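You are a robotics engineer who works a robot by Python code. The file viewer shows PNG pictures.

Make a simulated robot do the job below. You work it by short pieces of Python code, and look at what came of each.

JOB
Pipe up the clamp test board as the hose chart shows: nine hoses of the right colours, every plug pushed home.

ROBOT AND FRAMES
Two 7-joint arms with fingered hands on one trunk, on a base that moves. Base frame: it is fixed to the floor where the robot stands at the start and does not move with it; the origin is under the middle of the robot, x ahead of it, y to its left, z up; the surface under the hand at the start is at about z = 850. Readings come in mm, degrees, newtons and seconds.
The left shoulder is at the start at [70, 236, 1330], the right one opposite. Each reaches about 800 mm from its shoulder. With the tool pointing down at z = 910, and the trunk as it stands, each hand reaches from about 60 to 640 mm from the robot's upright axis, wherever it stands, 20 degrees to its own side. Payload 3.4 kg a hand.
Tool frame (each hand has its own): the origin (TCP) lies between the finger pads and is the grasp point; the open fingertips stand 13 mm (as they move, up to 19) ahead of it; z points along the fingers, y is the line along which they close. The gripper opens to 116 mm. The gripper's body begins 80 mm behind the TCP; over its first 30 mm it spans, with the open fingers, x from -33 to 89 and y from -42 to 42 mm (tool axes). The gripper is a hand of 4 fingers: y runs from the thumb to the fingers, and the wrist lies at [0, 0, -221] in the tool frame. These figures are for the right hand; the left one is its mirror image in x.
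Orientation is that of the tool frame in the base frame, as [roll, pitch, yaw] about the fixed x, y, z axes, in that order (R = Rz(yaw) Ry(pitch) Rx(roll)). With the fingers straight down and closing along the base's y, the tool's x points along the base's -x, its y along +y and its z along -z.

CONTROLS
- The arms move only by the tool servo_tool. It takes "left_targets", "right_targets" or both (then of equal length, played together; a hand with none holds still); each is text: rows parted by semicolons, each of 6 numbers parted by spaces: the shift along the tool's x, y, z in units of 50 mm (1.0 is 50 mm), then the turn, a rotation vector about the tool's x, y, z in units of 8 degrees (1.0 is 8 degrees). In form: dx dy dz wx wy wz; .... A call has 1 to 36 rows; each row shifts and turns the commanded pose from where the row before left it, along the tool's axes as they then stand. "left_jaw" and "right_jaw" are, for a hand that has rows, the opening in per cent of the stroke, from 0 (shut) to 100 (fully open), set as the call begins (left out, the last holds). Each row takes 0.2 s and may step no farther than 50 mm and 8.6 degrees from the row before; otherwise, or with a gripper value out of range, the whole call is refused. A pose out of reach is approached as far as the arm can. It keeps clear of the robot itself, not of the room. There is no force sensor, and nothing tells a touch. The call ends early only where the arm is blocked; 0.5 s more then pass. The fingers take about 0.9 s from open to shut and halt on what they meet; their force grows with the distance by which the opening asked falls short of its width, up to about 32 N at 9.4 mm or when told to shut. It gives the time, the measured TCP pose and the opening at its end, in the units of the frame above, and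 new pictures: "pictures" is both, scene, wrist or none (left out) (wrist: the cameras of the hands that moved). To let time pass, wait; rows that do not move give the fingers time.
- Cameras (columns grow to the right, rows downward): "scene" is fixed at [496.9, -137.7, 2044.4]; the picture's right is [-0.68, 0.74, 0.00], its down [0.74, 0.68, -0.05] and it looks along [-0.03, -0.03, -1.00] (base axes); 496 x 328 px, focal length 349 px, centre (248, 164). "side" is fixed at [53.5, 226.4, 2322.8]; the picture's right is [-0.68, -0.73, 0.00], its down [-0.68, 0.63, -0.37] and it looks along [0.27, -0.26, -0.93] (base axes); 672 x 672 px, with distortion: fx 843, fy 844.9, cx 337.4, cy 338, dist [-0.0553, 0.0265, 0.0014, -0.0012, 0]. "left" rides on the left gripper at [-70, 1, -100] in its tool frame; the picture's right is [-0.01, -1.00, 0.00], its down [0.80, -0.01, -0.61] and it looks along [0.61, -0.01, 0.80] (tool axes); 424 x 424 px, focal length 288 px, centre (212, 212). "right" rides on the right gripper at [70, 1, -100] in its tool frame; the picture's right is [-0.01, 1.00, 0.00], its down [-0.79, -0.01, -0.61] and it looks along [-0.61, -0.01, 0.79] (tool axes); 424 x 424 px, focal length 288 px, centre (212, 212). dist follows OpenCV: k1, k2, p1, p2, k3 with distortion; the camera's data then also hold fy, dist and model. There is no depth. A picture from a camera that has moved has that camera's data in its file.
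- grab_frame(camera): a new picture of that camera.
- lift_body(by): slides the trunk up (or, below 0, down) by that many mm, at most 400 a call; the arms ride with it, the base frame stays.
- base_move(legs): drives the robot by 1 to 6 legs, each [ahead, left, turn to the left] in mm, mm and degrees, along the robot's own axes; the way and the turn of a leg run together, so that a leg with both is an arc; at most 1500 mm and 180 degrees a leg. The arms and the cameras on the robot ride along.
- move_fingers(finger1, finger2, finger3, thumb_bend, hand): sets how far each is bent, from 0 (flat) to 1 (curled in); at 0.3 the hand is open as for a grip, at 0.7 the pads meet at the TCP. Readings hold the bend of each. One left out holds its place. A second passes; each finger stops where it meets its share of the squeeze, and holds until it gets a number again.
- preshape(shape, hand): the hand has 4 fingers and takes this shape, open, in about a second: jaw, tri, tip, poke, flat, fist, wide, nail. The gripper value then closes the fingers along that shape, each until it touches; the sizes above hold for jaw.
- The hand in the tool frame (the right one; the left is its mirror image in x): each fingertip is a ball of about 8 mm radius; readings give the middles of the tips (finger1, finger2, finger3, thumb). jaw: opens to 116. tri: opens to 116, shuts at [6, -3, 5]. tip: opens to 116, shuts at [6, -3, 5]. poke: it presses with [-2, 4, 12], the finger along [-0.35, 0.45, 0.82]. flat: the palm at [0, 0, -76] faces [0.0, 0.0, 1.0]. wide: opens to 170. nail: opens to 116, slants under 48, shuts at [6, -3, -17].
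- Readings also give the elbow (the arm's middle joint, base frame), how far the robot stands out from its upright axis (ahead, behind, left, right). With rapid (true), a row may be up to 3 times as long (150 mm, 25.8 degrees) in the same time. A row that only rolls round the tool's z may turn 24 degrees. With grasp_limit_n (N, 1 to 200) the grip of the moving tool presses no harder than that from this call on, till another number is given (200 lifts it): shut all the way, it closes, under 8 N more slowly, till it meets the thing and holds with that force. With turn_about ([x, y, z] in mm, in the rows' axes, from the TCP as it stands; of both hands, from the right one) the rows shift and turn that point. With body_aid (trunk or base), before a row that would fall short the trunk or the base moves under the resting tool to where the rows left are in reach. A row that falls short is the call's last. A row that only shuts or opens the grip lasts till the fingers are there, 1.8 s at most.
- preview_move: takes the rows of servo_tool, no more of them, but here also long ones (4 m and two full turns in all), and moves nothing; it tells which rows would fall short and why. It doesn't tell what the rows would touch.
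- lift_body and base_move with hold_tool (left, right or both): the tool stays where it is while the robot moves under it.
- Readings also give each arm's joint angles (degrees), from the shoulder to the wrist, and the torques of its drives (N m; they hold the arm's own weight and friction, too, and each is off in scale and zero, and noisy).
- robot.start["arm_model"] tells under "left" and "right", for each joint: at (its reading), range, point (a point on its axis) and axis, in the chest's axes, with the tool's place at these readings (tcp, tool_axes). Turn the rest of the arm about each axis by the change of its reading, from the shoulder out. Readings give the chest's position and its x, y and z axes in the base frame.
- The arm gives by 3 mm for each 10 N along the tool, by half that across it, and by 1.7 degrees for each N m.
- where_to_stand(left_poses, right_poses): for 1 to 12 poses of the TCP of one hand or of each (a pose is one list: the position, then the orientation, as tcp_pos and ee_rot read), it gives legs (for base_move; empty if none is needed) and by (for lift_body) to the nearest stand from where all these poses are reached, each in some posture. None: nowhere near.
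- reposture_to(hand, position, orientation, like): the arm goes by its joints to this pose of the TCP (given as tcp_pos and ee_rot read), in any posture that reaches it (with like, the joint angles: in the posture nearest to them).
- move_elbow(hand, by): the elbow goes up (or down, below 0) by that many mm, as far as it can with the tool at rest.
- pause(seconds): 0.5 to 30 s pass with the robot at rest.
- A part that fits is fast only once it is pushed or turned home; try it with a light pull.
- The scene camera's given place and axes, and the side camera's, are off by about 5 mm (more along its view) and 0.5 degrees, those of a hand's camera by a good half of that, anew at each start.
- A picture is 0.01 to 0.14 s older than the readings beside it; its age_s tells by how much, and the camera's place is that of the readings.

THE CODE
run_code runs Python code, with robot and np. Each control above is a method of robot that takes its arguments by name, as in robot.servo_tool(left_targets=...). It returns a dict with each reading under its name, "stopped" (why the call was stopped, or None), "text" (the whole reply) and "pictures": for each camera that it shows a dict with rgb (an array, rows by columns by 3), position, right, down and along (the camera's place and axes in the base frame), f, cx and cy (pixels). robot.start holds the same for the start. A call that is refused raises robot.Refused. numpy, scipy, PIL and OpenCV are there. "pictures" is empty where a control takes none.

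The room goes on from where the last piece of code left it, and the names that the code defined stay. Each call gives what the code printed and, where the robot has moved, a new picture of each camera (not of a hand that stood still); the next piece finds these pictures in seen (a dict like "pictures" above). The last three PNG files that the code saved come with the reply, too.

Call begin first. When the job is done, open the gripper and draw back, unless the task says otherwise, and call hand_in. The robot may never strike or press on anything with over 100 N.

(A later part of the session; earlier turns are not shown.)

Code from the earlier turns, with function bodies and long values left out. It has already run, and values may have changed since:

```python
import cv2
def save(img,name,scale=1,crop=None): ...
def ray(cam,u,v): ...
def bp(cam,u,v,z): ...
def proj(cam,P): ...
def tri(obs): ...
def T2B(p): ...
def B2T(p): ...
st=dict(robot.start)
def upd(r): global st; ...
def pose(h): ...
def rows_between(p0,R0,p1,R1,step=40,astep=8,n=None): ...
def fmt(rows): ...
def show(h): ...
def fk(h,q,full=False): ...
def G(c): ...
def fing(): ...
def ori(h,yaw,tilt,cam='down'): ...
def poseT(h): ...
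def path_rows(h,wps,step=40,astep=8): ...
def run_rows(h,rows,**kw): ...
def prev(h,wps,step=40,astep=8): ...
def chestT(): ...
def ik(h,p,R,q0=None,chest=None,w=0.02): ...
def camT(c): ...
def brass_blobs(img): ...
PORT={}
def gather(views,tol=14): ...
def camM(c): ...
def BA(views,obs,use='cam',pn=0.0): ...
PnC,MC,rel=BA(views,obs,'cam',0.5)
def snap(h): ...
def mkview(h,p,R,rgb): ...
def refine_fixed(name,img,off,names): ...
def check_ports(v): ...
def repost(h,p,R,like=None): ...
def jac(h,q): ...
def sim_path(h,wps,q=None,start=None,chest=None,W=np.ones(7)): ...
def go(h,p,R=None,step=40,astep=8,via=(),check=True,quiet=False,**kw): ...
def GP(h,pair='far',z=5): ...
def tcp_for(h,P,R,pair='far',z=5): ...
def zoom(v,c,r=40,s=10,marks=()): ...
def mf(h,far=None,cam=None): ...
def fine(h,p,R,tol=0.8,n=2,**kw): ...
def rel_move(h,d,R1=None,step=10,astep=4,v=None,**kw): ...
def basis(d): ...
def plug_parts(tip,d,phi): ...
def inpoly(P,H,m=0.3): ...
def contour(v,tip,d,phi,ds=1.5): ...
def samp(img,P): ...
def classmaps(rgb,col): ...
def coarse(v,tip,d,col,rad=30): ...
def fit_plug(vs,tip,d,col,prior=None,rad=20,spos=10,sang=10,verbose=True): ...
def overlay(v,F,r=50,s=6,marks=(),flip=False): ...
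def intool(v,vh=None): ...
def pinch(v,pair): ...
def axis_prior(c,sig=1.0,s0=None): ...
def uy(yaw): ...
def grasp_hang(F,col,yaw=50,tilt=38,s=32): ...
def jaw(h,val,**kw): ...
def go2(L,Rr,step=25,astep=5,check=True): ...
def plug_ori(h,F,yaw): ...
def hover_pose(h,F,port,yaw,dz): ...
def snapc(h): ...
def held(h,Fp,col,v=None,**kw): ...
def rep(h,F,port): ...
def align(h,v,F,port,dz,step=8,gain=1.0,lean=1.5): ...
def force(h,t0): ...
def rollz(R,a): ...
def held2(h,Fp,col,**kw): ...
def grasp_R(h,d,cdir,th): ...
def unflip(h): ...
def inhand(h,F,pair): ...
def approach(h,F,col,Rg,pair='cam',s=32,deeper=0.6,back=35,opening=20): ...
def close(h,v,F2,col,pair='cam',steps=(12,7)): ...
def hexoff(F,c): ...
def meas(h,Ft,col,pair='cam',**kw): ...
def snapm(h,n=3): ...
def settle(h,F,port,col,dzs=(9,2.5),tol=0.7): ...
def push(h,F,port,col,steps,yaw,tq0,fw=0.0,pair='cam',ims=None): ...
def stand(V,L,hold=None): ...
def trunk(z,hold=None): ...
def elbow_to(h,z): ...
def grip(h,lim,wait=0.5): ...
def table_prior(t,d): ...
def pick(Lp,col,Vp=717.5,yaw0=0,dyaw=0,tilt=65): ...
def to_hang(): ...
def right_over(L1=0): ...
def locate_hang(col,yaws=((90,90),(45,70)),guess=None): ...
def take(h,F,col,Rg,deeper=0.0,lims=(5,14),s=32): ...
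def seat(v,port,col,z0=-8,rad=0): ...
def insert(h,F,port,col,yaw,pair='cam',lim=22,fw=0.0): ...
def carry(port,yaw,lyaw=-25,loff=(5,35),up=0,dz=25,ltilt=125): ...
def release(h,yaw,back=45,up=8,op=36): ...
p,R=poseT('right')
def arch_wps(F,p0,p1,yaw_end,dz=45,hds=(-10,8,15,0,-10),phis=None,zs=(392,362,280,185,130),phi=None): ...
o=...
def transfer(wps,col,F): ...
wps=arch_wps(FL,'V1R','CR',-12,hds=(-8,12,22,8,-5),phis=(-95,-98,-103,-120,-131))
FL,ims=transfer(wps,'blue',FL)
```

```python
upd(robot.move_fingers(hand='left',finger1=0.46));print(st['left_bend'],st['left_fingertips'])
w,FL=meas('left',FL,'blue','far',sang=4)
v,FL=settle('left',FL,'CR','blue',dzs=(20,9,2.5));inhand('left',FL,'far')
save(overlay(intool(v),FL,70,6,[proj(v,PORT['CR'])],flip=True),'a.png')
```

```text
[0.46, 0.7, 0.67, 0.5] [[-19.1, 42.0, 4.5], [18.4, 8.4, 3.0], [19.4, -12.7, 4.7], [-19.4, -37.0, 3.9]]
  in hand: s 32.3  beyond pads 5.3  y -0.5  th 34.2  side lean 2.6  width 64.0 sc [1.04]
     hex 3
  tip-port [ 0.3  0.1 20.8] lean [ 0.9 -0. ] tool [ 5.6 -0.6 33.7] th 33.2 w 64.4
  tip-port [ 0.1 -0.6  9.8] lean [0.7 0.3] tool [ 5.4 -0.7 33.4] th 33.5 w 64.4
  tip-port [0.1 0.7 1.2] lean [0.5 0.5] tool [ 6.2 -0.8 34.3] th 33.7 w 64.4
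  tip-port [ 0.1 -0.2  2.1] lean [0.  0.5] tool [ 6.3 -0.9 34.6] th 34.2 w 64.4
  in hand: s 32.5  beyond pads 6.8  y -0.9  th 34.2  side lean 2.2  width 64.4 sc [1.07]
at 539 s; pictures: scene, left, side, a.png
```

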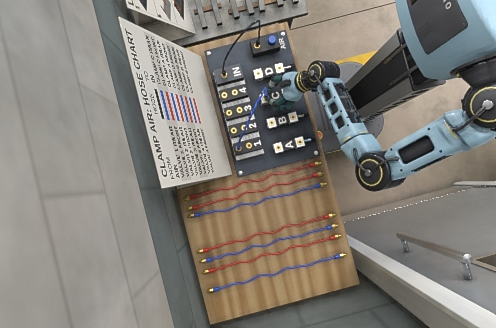

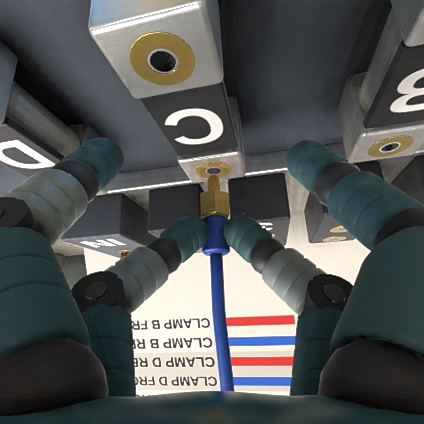

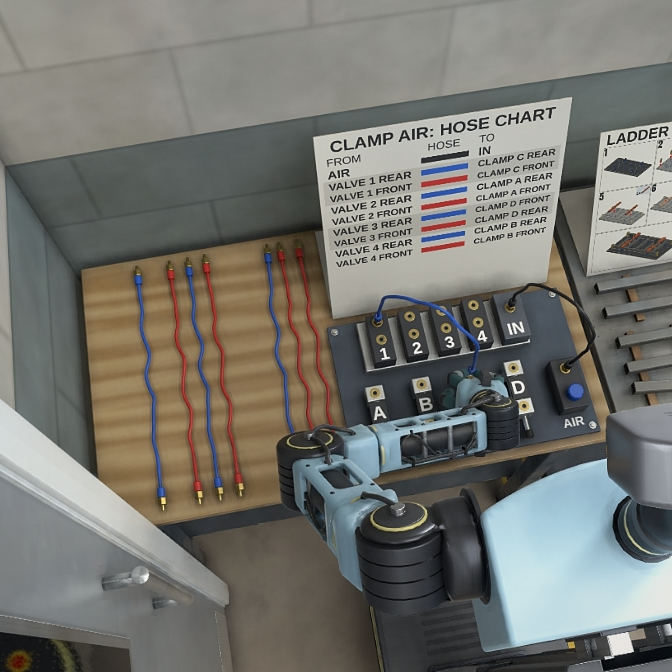

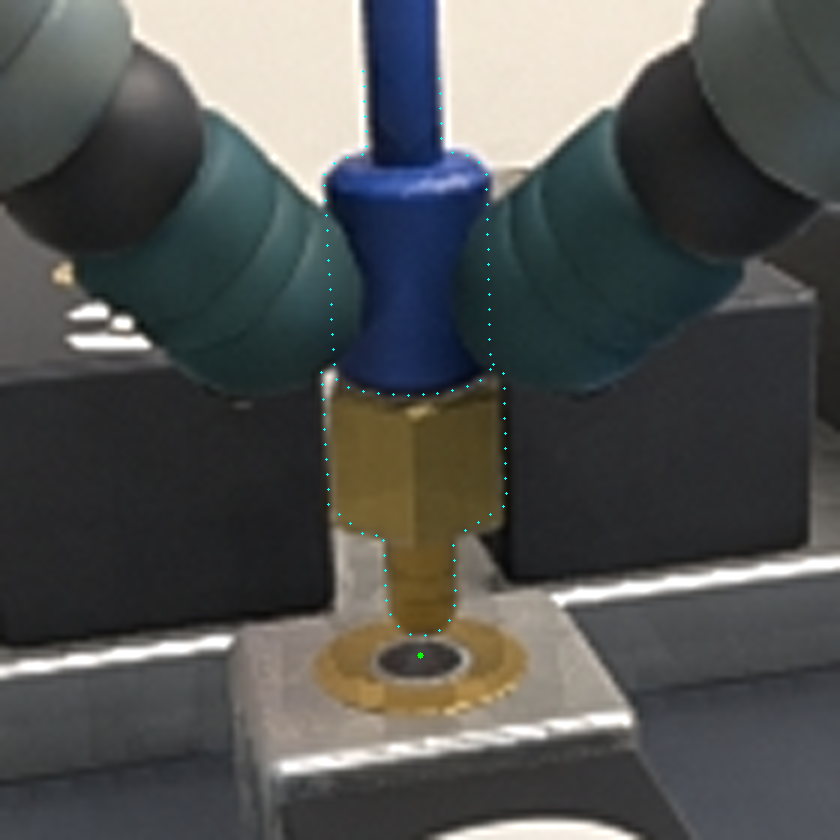

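```python
import inspect
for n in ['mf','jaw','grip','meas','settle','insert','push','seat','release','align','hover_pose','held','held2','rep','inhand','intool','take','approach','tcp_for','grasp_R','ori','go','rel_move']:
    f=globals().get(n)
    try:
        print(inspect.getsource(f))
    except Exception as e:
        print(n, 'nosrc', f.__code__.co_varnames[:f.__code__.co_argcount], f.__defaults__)
show('left'); show('right')
```

```text
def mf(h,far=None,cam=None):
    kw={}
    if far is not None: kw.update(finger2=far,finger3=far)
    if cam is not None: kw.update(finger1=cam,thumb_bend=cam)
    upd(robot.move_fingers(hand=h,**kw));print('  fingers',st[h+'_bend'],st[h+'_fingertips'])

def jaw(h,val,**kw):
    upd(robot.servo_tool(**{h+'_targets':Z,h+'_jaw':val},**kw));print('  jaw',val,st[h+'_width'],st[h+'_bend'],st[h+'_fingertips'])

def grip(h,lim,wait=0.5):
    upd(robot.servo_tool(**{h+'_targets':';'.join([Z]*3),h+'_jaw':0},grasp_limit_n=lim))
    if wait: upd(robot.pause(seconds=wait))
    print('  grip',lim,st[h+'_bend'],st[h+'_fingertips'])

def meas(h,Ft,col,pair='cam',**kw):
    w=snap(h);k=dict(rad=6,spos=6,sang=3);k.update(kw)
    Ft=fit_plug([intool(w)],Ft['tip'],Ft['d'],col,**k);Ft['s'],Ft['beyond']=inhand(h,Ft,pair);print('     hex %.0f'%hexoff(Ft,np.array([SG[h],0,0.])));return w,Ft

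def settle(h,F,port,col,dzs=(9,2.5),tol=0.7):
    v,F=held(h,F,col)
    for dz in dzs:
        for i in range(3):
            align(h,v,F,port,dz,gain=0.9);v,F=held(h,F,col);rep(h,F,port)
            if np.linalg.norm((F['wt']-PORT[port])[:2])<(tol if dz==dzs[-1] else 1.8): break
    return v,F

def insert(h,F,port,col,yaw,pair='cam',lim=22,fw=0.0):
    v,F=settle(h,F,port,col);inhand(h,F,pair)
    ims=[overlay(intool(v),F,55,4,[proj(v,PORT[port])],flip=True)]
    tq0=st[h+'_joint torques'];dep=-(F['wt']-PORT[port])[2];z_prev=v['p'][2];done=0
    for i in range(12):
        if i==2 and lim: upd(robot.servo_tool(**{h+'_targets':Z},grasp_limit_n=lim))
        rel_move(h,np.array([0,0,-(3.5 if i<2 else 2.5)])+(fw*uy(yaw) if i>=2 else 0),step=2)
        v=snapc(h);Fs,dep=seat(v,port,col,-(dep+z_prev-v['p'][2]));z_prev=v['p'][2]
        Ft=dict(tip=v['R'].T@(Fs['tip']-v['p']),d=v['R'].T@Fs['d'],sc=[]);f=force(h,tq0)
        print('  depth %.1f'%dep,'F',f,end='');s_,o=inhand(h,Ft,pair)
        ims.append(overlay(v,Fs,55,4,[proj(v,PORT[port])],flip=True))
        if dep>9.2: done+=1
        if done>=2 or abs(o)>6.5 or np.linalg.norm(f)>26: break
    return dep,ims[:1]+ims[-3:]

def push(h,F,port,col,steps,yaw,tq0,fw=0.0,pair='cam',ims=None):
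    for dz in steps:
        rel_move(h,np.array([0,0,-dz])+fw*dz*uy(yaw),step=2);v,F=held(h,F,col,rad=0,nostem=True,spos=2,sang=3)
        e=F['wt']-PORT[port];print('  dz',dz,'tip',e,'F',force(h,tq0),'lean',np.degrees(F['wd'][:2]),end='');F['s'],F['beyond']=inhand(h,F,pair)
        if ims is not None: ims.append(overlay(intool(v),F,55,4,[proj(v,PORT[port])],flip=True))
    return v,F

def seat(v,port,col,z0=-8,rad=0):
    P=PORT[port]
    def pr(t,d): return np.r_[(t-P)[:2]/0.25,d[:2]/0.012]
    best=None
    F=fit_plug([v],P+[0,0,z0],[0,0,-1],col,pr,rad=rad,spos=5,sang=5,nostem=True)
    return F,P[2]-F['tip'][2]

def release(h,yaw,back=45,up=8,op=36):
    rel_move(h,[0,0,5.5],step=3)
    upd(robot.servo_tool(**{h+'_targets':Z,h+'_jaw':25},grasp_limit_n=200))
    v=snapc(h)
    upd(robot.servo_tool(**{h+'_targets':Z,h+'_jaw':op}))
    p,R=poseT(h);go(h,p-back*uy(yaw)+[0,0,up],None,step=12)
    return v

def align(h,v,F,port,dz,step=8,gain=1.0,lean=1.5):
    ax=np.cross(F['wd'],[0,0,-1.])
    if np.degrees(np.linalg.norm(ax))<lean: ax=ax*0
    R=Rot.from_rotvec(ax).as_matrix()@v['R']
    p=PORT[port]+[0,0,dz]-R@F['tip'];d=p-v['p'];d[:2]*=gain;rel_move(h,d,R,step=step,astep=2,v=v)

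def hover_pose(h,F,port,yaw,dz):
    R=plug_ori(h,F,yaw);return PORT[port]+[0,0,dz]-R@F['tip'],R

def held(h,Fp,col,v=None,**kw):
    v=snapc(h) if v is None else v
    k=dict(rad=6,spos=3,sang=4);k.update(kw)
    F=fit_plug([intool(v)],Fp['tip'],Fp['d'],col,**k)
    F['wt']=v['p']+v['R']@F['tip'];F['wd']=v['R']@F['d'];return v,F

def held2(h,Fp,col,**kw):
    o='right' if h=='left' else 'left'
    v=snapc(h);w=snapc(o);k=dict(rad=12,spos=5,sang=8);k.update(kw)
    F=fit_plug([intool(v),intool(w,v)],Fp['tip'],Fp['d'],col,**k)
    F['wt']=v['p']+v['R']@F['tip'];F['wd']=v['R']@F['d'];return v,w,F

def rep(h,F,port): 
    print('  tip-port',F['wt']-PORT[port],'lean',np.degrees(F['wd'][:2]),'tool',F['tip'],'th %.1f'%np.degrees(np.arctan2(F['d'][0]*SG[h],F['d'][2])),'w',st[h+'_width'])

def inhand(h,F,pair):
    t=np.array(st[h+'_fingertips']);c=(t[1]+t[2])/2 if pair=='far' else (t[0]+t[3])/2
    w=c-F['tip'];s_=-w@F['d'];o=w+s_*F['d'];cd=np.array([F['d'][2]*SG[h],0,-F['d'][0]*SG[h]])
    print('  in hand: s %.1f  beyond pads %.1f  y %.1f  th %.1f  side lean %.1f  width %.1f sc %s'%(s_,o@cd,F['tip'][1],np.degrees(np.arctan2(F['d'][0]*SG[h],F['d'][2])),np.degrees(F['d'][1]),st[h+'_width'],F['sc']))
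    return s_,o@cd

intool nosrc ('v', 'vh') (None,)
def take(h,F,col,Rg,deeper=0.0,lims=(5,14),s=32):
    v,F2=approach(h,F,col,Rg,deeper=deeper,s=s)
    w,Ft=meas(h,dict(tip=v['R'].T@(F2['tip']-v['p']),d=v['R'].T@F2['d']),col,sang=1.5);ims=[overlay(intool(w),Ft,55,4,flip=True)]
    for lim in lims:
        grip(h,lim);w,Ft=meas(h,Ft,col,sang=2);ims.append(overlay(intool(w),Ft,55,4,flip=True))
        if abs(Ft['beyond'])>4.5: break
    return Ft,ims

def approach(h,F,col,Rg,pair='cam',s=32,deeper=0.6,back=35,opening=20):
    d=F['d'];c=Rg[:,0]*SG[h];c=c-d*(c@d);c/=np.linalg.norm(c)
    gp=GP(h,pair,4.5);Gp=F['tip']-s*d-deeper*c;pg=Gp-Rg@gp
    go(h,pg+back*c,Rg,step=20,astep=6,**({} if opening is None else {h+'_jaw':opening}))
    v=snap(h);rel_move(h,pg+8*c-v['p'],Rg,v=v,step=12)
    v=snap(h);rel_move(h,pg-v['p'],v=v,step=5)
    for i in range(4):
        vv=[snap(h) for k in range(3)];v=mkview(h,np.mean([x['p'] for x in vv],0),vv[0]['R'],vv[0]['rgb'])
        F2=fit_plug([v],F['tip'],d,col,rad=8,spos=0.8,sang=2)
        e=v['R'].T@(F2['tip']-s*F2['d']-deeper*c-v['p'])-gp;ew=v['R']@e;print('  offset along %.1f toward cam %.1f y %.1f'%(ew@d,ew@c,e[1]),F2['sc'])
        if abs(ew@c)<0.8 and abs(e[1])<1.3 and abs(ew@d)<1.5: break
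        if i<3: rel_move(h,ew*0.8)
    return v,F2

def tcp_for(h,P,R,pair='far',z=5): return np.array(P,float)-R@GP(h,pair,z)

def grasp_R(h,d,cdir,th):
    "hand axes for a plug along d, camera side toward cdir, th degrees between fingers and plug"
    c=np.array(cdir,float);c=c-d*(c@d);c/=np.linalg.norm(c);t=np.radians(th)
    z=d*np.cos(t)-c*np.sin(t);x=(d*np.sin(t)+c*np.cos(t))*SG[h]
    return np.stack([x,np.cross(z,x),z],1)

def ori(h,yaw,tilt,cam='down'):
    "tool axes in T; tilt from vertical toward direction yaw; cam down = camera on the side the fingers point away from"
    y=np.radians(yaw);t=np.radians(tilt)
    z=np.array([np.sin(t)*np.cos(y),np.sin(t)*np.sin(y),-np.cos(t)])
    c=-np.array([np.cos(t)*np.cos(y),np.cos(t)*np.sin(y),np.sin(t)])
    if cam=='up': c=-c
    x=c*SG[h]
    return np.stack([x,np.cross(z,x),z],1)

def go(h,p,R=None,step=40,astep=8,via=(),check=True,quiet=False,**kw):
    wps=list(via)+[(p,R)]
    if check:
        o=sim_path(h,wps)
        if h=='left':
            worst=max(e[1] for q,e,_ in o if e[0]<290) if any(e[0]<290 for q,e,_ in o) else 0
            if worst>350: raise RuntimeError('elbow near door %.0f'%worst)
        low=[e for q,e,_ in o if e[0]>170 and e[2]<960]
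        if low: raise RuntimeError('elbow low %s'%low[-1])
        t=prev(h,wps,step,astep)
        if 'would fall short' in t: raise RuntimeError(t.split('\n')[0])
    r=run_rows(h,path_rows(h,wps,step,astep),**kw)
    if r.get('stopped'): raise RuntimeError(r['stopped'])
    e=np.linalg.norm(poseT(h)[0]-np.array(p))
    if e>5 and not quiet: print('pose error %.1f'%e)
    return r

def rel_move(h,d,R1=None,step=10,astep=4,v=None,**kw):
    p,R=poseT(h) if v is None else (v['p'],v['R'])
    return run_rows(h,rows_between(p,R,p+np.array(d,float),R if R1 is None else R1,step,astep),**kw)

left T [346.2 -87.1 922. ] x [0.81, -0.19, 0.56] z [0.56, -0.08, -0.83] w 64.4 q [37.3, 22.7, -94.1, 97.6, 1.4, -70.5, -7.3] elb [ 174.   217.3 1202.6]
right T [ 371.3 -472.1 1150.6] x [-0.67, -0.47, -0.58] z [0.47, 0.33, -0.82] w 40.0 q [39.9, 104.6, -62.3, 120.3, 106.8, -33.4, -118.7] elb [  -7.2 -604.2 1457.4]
at 539 s; pictures: none, as the robot has not moved
```

```python
v,F=held('left',FL,'blue');rep('left',F,'CR');inhand('left',F,'far')
print(st['left_bend'],st['left_fingertips'])
save(v['rgb'],'a.png',2)
im=overlay(intool(v),F,55,6,[proj(v,PORT['CR'])],flip=True);save(im,'b.png',1)
s=G('side');save(s['rgb'],'c.png',1.5)
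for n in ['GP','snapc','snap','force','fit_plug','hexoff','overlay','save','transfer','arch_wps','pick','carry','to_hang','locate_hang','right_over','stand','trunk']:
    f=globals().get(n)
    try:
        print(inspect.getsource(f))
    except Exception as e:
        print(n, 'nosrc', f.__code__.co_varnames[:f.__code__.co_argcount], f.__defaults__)
```

```text
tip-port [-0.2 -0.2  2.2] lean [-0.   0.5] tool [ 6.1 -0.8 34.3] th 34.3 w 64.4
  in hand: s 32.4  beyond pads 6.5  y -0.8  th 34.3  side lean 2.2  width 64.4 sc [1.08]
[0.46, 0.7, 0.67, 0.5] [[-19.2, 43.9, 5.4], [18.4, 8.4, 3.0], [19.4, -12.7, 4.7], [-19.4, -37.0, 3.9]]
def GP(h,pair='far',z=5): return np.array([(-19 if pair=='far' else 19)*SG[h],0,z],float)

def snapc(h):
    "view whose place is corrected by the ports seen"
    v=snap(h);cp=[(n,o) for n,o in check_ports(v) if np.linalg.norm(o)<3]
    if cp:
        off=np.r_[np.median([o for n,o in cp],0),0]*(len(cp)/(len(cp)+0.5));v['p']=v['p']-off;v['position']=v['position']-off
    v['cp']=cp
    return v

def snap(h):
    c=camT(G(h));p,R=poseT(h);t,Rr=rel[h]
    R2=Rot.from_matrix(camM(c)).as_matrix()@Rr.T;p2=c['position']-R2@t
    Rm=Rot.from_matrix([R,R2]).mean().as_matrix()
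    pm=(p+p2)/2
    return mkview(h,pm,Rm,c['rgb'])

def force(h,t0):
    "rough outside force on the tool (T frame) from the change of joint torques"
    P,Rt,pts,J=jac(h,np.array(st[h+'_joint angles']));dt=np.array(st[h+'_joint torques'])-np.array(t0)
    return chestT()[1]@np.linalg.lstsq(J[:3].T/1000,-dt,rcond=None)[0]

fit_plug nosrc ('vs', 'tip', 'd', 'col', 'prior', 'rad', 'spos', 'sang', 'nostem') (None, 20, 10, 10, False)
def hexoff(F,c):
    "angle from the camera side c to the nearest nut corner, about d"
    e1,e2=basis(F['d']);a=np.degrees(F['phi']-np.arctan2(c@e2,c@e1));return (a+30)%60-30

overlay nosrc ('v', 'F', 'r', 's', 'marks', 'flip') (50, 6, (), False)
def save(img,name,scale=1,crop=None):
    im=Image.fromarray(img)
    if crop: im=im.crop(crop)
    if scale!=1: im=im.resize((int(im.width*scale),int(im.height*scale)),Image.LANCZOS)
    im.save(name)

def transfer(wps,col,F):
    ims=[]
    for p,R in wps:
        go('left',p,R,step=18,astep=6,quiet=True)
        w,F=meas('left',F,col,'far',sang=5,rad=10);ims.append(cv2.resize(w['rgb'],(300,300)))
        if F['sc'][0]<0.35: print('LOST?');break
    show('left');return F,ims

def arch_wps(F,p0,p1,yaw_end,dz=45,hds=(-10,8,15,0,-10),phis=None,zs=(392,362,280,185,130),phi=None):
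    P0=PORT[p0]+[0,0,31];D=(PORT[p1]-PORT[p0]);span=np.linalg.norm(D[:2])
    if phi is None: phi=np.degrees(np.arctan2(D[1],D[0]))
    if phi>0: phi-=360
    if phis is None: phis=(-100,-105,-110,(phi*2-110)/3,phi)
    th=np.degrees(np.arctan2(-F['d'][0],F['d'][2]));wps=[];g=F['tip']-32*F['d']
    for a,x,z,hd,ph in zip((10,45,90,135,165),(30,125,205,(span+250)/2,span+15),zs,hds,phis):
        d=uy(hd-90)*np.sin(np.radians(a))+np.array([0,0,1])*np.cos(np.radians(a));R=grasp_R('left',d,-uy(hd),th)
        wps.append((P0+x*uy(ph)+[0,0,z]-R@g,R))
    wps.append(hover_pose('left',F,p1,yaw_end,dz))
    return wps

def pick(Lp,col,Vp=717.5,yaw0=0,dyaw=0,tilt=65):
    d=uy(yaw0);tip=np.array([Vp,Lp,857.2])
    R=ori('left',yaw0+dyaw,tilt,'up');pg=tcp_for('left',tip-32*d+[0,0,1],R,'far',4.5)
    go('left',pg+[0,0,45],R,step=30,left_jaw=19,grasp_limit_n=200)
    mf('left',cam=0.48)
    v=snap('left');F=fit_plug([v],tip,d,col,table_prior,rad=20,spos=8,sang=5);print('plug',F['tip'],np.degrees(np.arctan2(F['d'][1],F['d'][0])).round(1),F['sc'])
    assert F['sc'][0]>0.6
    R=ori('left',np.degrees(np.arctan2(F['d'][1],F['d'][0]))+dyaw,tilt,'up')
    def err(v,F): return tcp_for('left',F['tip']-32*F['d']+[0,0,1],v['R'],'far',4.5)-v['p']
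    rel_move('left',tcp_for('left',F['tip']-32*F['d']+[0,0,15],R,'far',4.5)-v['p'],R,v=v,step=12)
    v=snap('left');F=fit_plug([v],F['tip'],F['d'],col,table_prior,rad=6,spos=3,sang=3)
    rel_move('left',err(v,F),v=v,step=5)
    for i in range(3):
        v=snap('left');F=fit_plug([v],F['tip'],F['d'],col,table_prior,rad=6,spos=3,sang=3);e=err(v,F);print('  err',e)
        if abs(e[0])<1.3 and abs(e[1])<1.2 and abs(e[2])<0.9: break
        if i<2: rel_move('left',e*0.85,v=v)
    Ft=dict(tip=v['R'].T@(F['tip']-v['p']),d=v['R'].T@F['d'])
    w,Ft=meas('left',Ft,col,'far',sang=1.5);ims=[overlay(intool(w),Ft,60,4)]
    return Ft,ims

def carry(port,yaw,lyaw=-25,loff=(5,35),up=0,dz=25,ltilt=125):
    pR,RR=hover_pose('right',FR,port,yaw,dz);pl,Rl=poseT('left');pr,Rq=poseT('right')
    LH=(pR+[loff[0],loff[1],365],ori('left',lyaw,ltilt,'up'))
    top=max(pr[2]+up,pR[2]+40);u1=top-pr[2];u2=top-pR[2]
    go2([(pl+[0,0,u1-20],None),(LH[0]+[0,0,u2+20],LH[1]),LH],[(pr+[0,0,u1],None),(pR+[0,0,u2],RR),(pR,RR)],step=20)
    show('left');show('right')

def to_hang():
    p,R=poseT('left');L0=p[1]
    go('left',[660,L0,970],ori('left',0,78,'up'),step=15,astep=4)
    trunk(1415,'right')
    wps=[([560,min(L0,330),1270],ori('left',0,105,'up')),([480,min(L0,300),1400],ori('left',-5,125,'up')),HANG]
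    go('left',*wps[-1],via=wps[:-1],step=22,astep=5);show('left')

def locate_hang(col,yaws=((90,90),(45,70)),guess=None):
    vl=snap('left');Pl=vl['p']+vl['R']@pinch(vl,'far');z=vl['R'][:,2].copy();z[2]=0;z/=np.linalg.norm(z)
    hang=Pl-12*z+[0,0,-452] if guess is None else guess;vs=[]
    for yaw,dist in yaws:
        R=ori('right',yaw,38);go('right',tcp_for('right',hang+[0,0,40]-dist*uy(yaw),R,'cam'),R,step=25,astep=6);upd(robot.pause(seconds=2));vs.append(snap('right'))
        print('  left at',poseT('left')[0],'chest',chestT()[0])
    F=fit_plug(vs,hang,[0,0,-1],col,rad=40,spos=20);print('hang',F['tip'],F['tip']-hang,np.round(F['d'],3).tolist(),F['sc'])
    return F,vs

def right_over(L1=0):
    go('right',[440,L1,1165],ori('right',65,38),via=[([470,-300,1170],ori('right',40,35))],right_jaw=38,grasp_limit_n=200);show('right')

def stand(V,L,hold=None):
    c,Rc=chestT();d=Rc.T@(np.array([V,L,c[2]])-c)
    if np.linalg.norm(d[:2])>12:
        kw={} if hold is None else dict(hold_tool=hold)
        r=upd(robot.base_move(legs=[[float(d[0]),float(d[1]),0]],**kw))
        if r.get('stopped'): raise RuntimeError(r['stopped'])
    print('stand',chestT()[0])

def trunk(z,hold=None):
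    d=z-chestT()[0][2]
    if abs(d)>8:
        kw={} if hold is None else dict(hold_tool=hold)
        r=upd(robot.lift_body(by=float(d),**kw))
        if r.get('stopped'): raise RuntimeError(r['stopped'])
at 539 s; pictures: a.png, b.png, c.png
```

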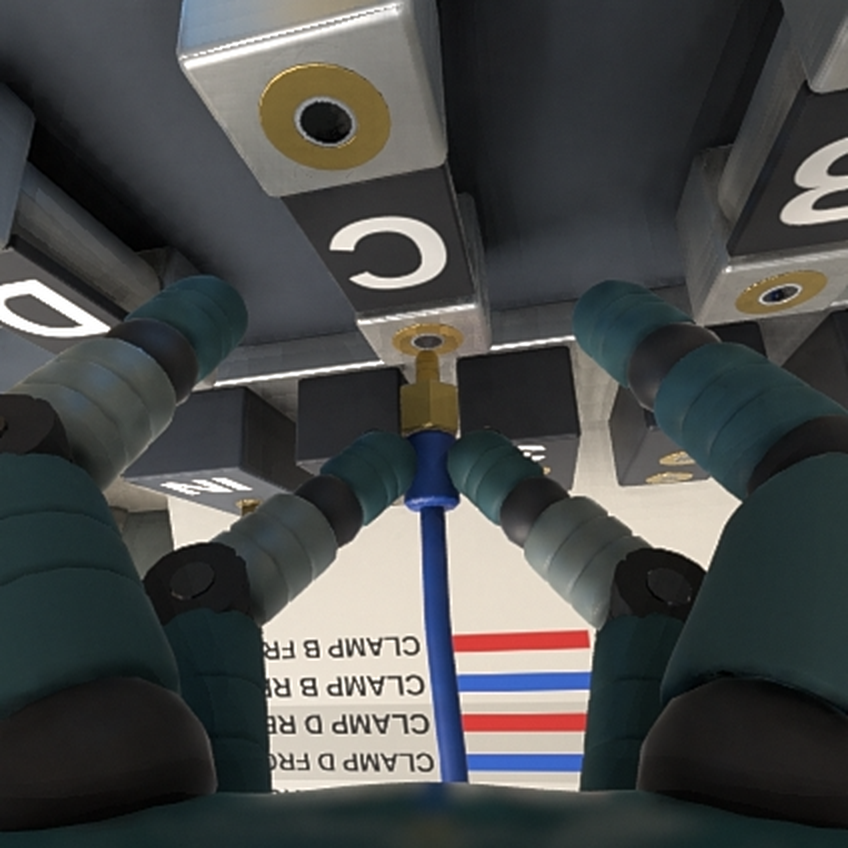

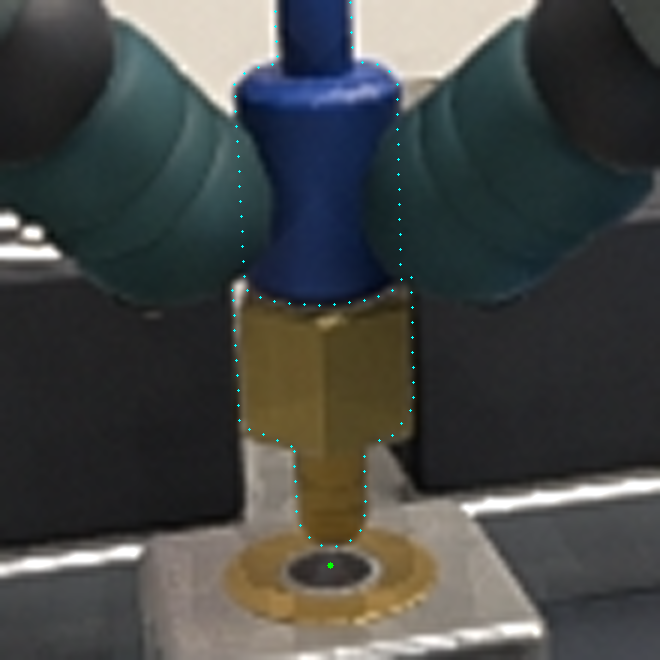

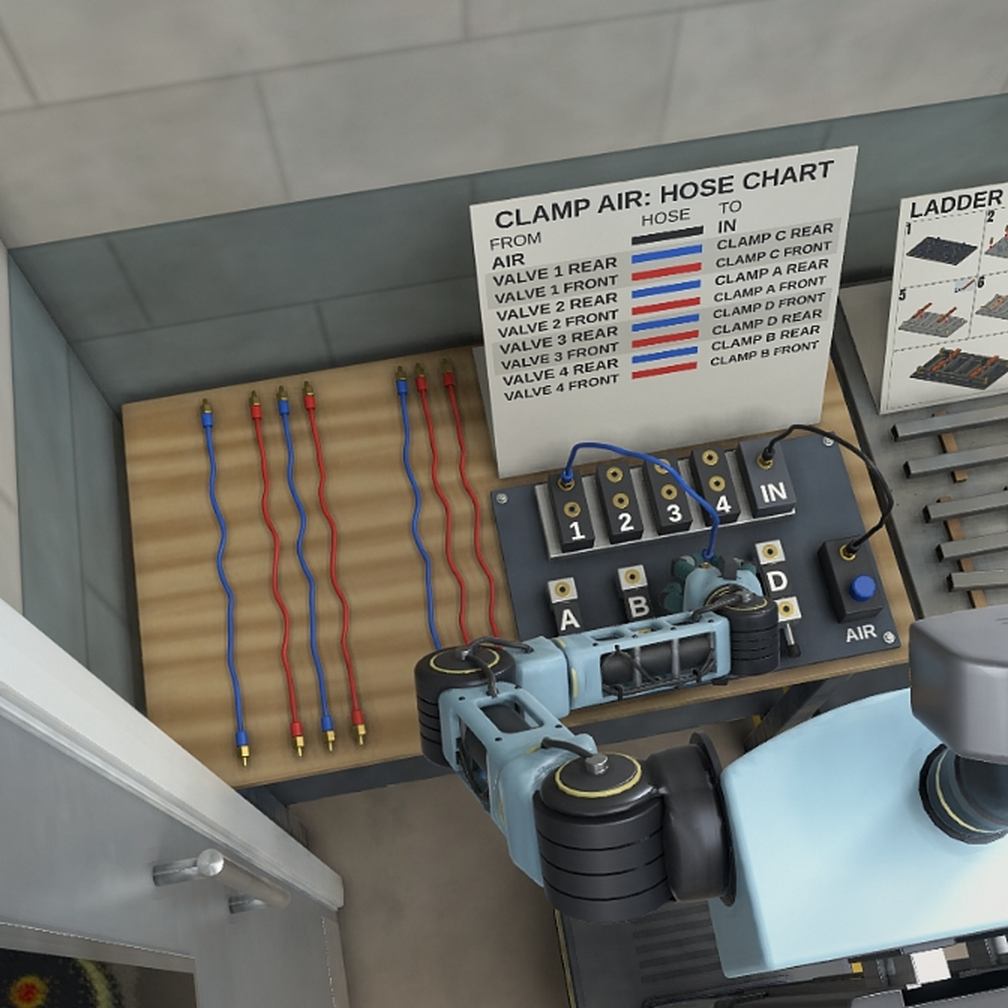

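```python
h='left';port='CR';col='blue';yaw=-12
tq0=st['left_joint torques'];ims=[]
for dz in (3.0,2.5,2.0):
    rel_move(h,np.array([0,0,-dz]),step=2)
    v,F=held(h,F,col,rad=0,nostem=True,spos=2,sang=3);rep(h,F,port);print('   F',force(h,tq0),st['left_fingertips']);inhand(h,F,'far')
    ims.append(overlay(intool(v),F,55,4,[proj(v,PORT[port])],flip=True))
save(np.hstack(ims),'a.png')
```

```text
tip-port [ 2.2 -0.  -0.1] lean [0.6 0.6] tool [ 7.2 -1.  35.3] th 33.7 w 64.4
   F [-1.7  3.2  4.2] [[-19.2, 43.9, 5.4], [18.4, 8.4, 3.0], [19.4, -12.7, 4.7], [-19.4, -37.0, 3.9]]
  in hand: s 32.7  beyond pads 7.7  y -1.0  th 33.7  side lean 1.9  width 64.4 sc []
  tip-port [ 4.2 -0.1 -3.2] lean [1.4 0.6] tool [ 8.  -1.1 35.9] th 32.9 w 64.4
   F [-0.6  1.3  3.5] [[-19.2, 43.9, 5.4], [18.4, 8.4, 3.0], [19.4, -12.7, 4.7], [-19.4, -37.0, 3.9]]
  in hand: s 32.8  beyond pads 8.2  y -1.1  th 32.9  side lean 1.8  width 64.4 sc []
  tip-port [ 4. -0. -5.] lean [3.  0.6] tool [ 8.8 -1.3 35.9] th 31.5 w 64.4
   F [-0.8  1.   4. ] [[-19.2, 43.9, 5.4], [18.4, 8.4, 3.0], [19.4, -12.7, 4.7], [-19.4, -37.0, 3.9]]
  in hand: s 32.6  beyond pads 8.1  y -1.3  th 31.5  side lean 1.4  width 64.4 sc []
at 541 s; pictures: scene, left, side, a.png
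```

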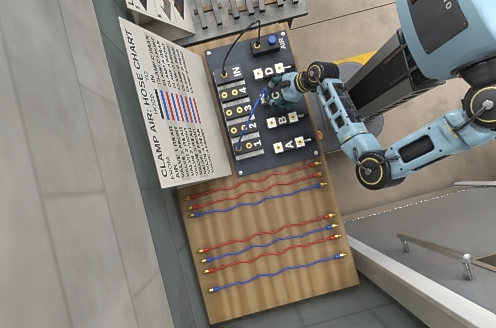

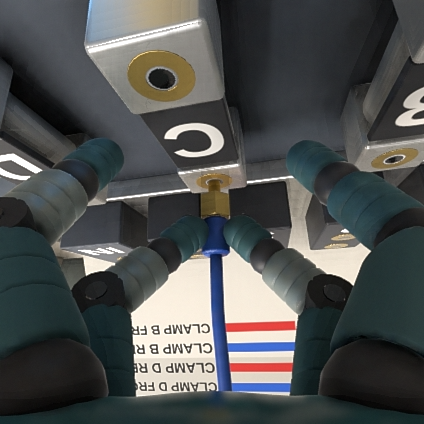

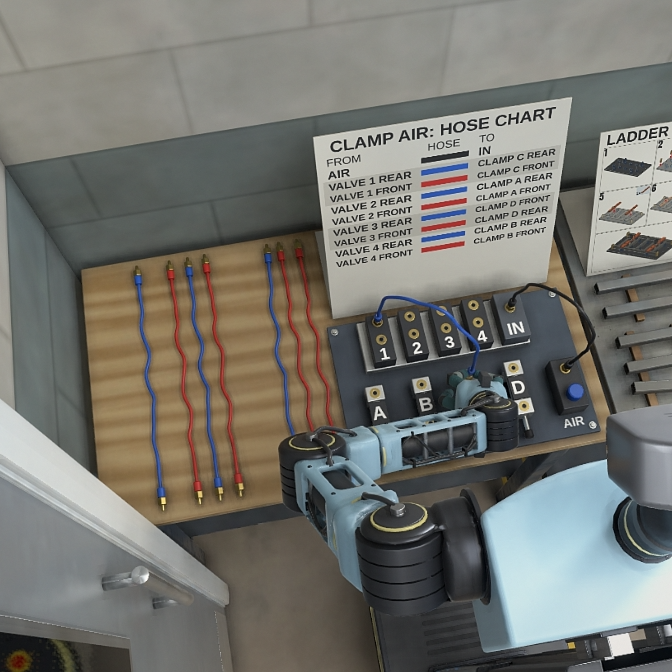

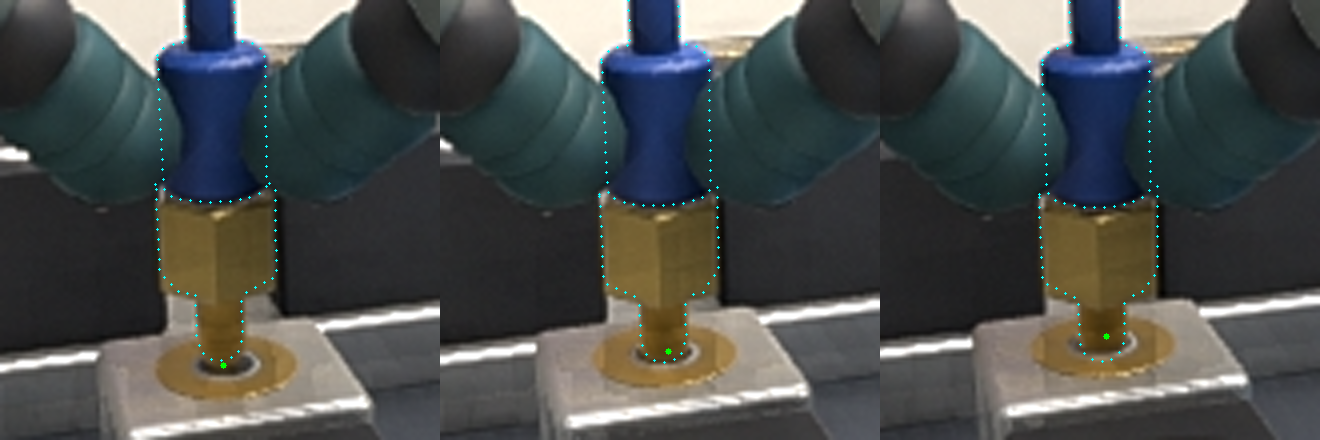

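```python
def step_in(h,port,col,dz,fw,yaw,pair,dep,tq0):
    if dz or fw: rel_move(h,np.array([0,0,-dz])+fw*uy(yaw),step=2)
    v=snapc(h);Fs,dep=seat(v,port,col,-(dep+dz))
    Ft=dict(tip=v['R'].T@(Fs['tip']-v['p']),d=v['R'].T@Fs['d'],sc=[]);f=force(h,tq0)
    print('  depth %.1f'%dep,'F',f,st[h+'_fingertips'][1:3] if pair=='far' else st[h+'_fingertips'][::3],end='');s_,o=inhand(h,Ft,pair)
    return dep,o,f,overlay(v,Fs,55,4,[proj(v,PORT[port])],flip=True)
dep=5;ims=[]
for dz,fw in ((0,0),(1.0,1.5),(2,1.0)):
    dep,o,f,im=step_in('left','CR','blue',dz,fw,-12,'far',dep,tq0);ims.append(im)
save(np.hstack(ims),'a.png')
```

```text
depth 4.6 F [-0.8  1.   4. ] [[18.4, 8.4, 3.0], [19.4, -12.7, 4.7]]  in hand: s 31.7  beyond pads 5.9  y -1.1  th 34.5  side lean 1.8  width 64.4 sc []
  depth 3.5 F [-2.8  3.3  7.3] [[18.4, 8.4, 3.0], [19.4, -12.7, 4.7]]  in hand: s 31.5  beyond pads 5.4  y -0.7  th 34.7  side lean 2.2  width 64.4 sc []
  depth 5.7 F [-2.4  3.4  8.9] [[18.4, 8.4, 3.0], [19.4, -12.7, 4.7]]  in hand: s 31.3  beyond pads 5.1  y -1.0  th 34.9  side lean 1.9  width 64.4 sc []
at 542 s; pictures: scene, side, a.png
```

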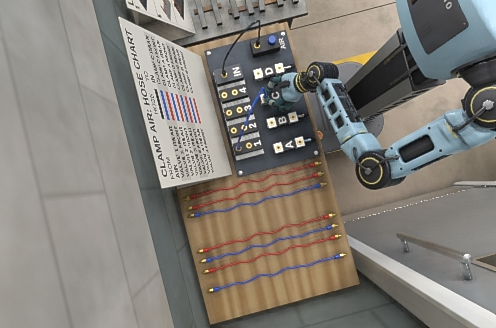

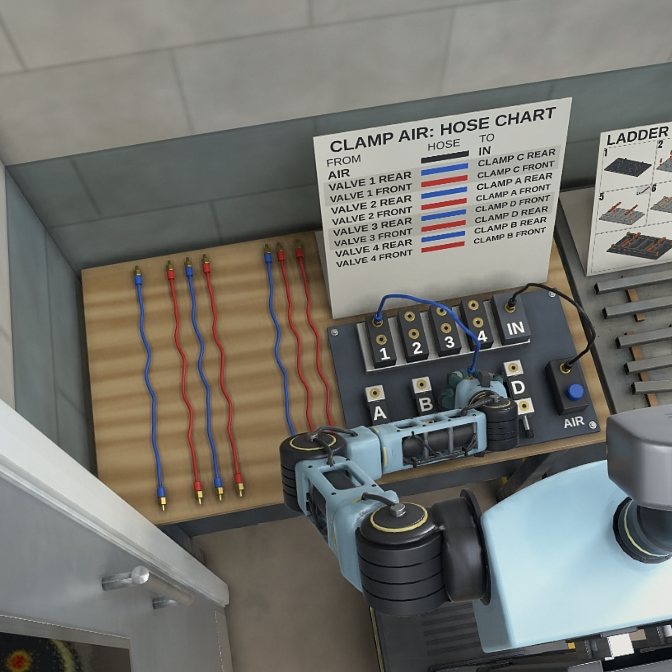

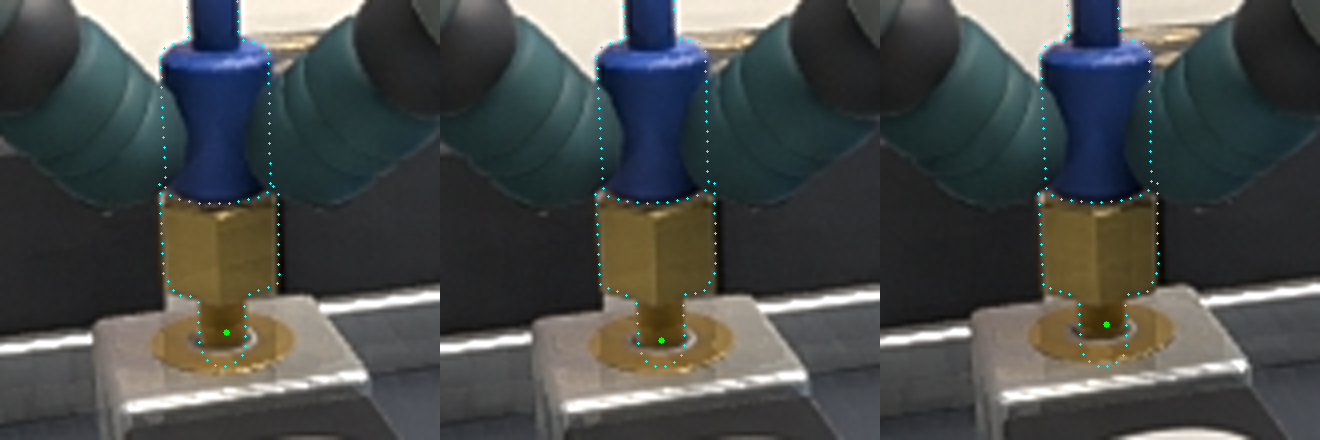

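```python
ims=[];done=0
for i in range(6):
    dep,o,f,im=step_in('left','CR','blue',2.5,0.5,-12,'far',dep,tq0);ims.append(im)
    if dep>9.2: done+=1
    if done>=2 or o>7.5 or np.linalg.norm(f)>27: break
save(np.hstack(ims[-4:]),'a.png')
```

```text
depth 5.9 F [-2.8  3.7 11.6] [[18.4, 8.4, 3.0], [19.4, -12.7, 4.7]]  in hand: s 30.5  beyond pads 3.9  y -1.2  th 34.9  side lean 1.4  width 64.4 sc []
  depth 5.5 F [-6.1  4.   7.3] [[18.6, 7.0, 1.5], [18.7, -11.2, 2.4]]  in hand: s 29.0  beyond pads 5.7  y -1.0  th 35.0  side lean 2.0  width 64.4 sc []
  depth 5.8 F [-5.8  4.1 12.2] [[18.9, 6.5, 2.4], [18.3, -10.4, 3.0]]  in hand: s 27.7  beyond pads 5.6  y -1.2  th 35.0  side lean 1.8  width 64.4 sc []
  depth 6.0 F [-6.6  6.1 16.9] [[18.9, 6.5, 2.4], [18.2, -11.4, 2.6]]  in hand: s 27.3  beyond pads 5.8  y -1.9  th 35.3  side lean 1.0  width 64.4 sc []
  depth 7.1 F [-5.6  3.4 19. ] [[18.3, 4.8, 0.8], [18.4, -12.5, 1.9]]  in hand: s 26.5  beyond pads 6.5  y -2.9  th 35.7  side lean 1.1  width 64.4 sc []
  depth 7.2 F [-9.6  5.1 14.6] [[18.3, 4.8, 0.8], [18.5, -14.5, 2.7]]  in hand: s 21.7  beyond pads 6.0  y -3.1  th 35.4  side lean 1.9  width 64.4 sc []
at 547 s; pictures: scene, left, side, a.png
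```

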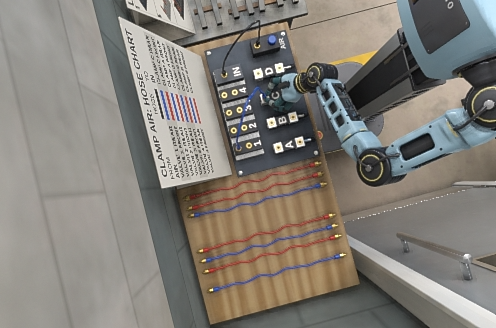

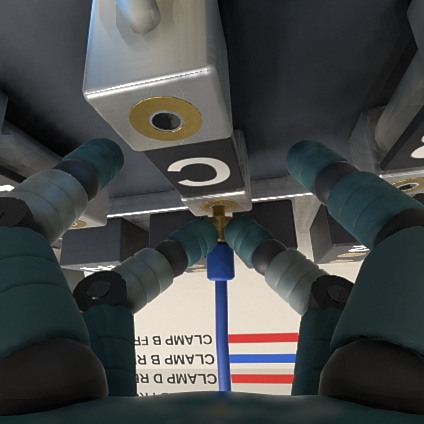

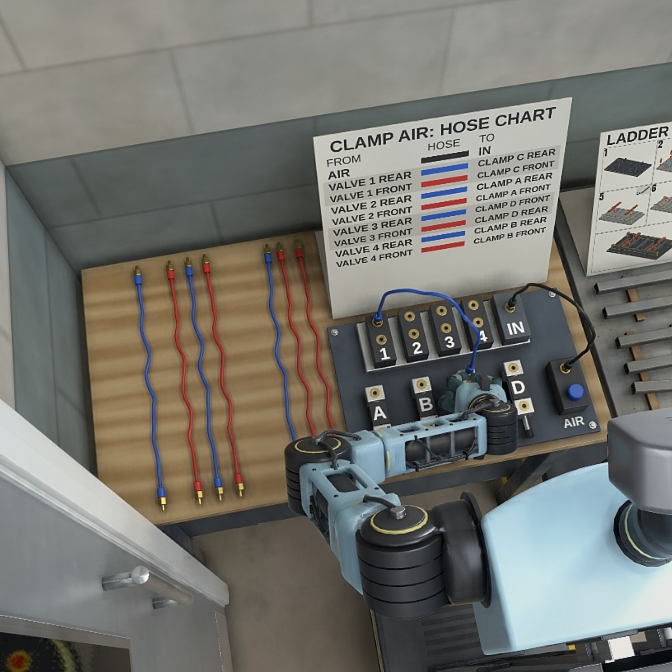

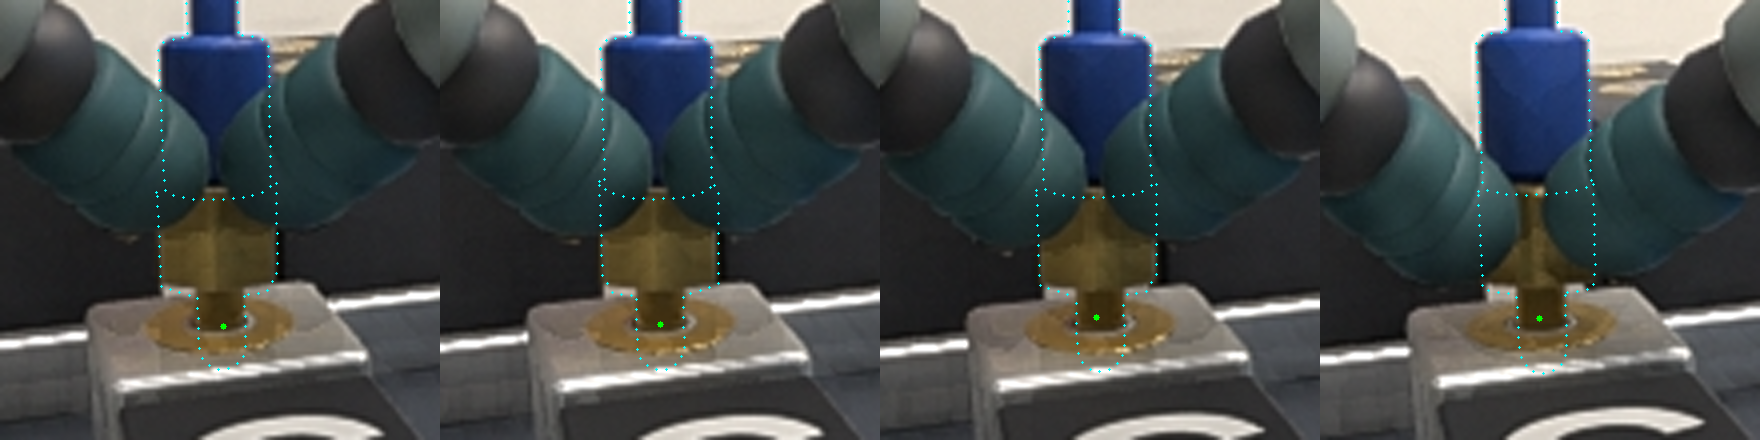

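```python
mf('left',far=0.55)
rel_move('left',[0,0,30],step=8)
jaw('left',24,grasp_limit_n=200)
v=snapc('left');Fs,dep=seat(v,'CR','blue',-6,rad=3);print(dep,Fs['tip'],Fs['d'],Fs['sc'],v['cp'])
F2=fit_plug([v],Fs['tip'],Fs['d'],'blue',lambda t,d:np.r_[(t-d*(t[2]-895)/d[2]-PORT['CR'])[:2]/0.3],rad=0,spos=5,sang=8,nostem=True);print(F2['tip']-PORT['CR'],np.degrees(F2['d'][:2]),F2['sc'])
save(np.hstack([overlay(v,Fs,55,5,flip=True),overlay(v,F2,55,5,flip=True)]),'a.png');show('left')
```

```text
fingers [0.46, 0.56, 0.55, 0.5] [[-19.2, 43.9, 5.4], [18.4, 28.6, 3.1], [19.1, -30.0, 3.9], [-19.4, -37.0, 3.9]]
  jaw 24 24.4 [0.65, 0.68, 0.67, 0.62] [[-19.3, 16.5, 1.9], [19.1, 13.6, 1.8], [19.0, -13.2, 2.5], [-19.2, -17.0, 3.2]]
3.4960495321295184 [371.6 -91.5 891.3] [ 0.  0. -1.] [1.12] []
[ 0.1 -0.2 -2.1] [5.  1.4] []
left T [354.1 -89.  927.1] x [0.8, -0.19, 0.56] z [0.56, -0.08, -0.82] w 24.4 q [38.3, 22.5, -94.1, 97.3, 2.2, -70.5, -7.5] elb [ 180.9  216.  1207.3]
at 551 s; pictures: scene, left, side, a.png
```

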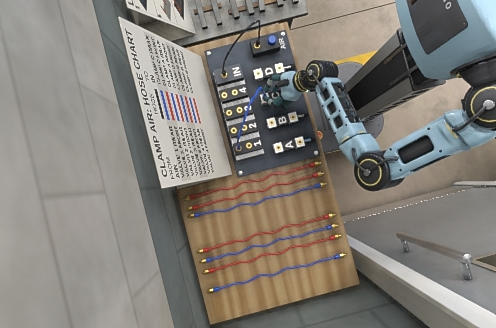

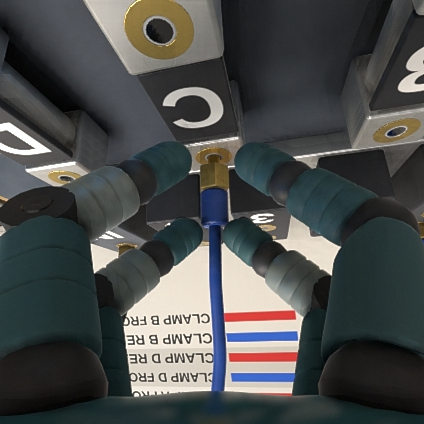

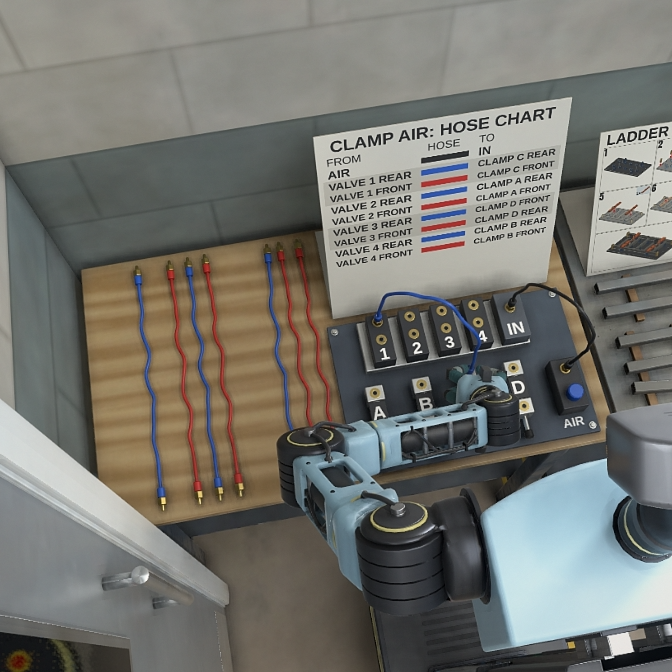

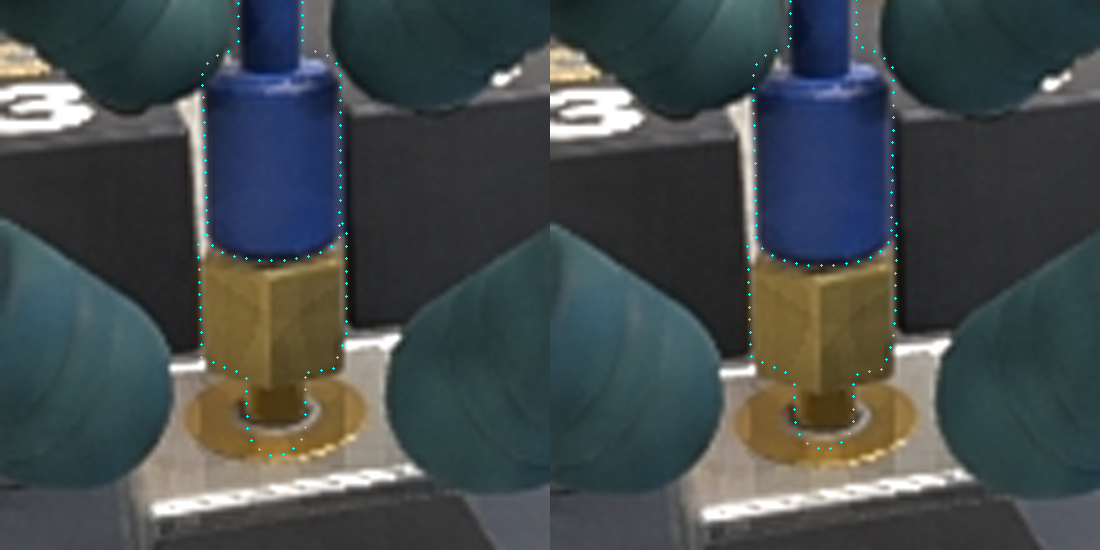

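```python
print(check_ports(snap('left')))
v=snap('left')
save(zoom(v,PORT['CR'],60,5,[proj(v,PORT['CR'])]) if False else v['rgb'],'a.png',2)
for n in ('CR','CF','BR','DR'): print(n,proj(v,PORT[n]))
print(rel['left'],rel['right'])
```

```text
[]
CR [214.6 155.7]
CF [161.1  27.4]
BR [397.5 129.1]
DR [ 67.8 176.6]
(array([ -69.9,    0.5, -100.1]), array([[-0. ,  0.8,  0.6],
       [-1. , -0. , -0. ],
       [-0. , -0.6,  0.8]])) (array([  70. ,    0.1, -100. ]), array([[-0. , -0.8, -0.6],
       [ 1. , -0. , -0. ],
       [ 0. , -0.6,  0.8]]))
at 551 s; pictures: a.png
```

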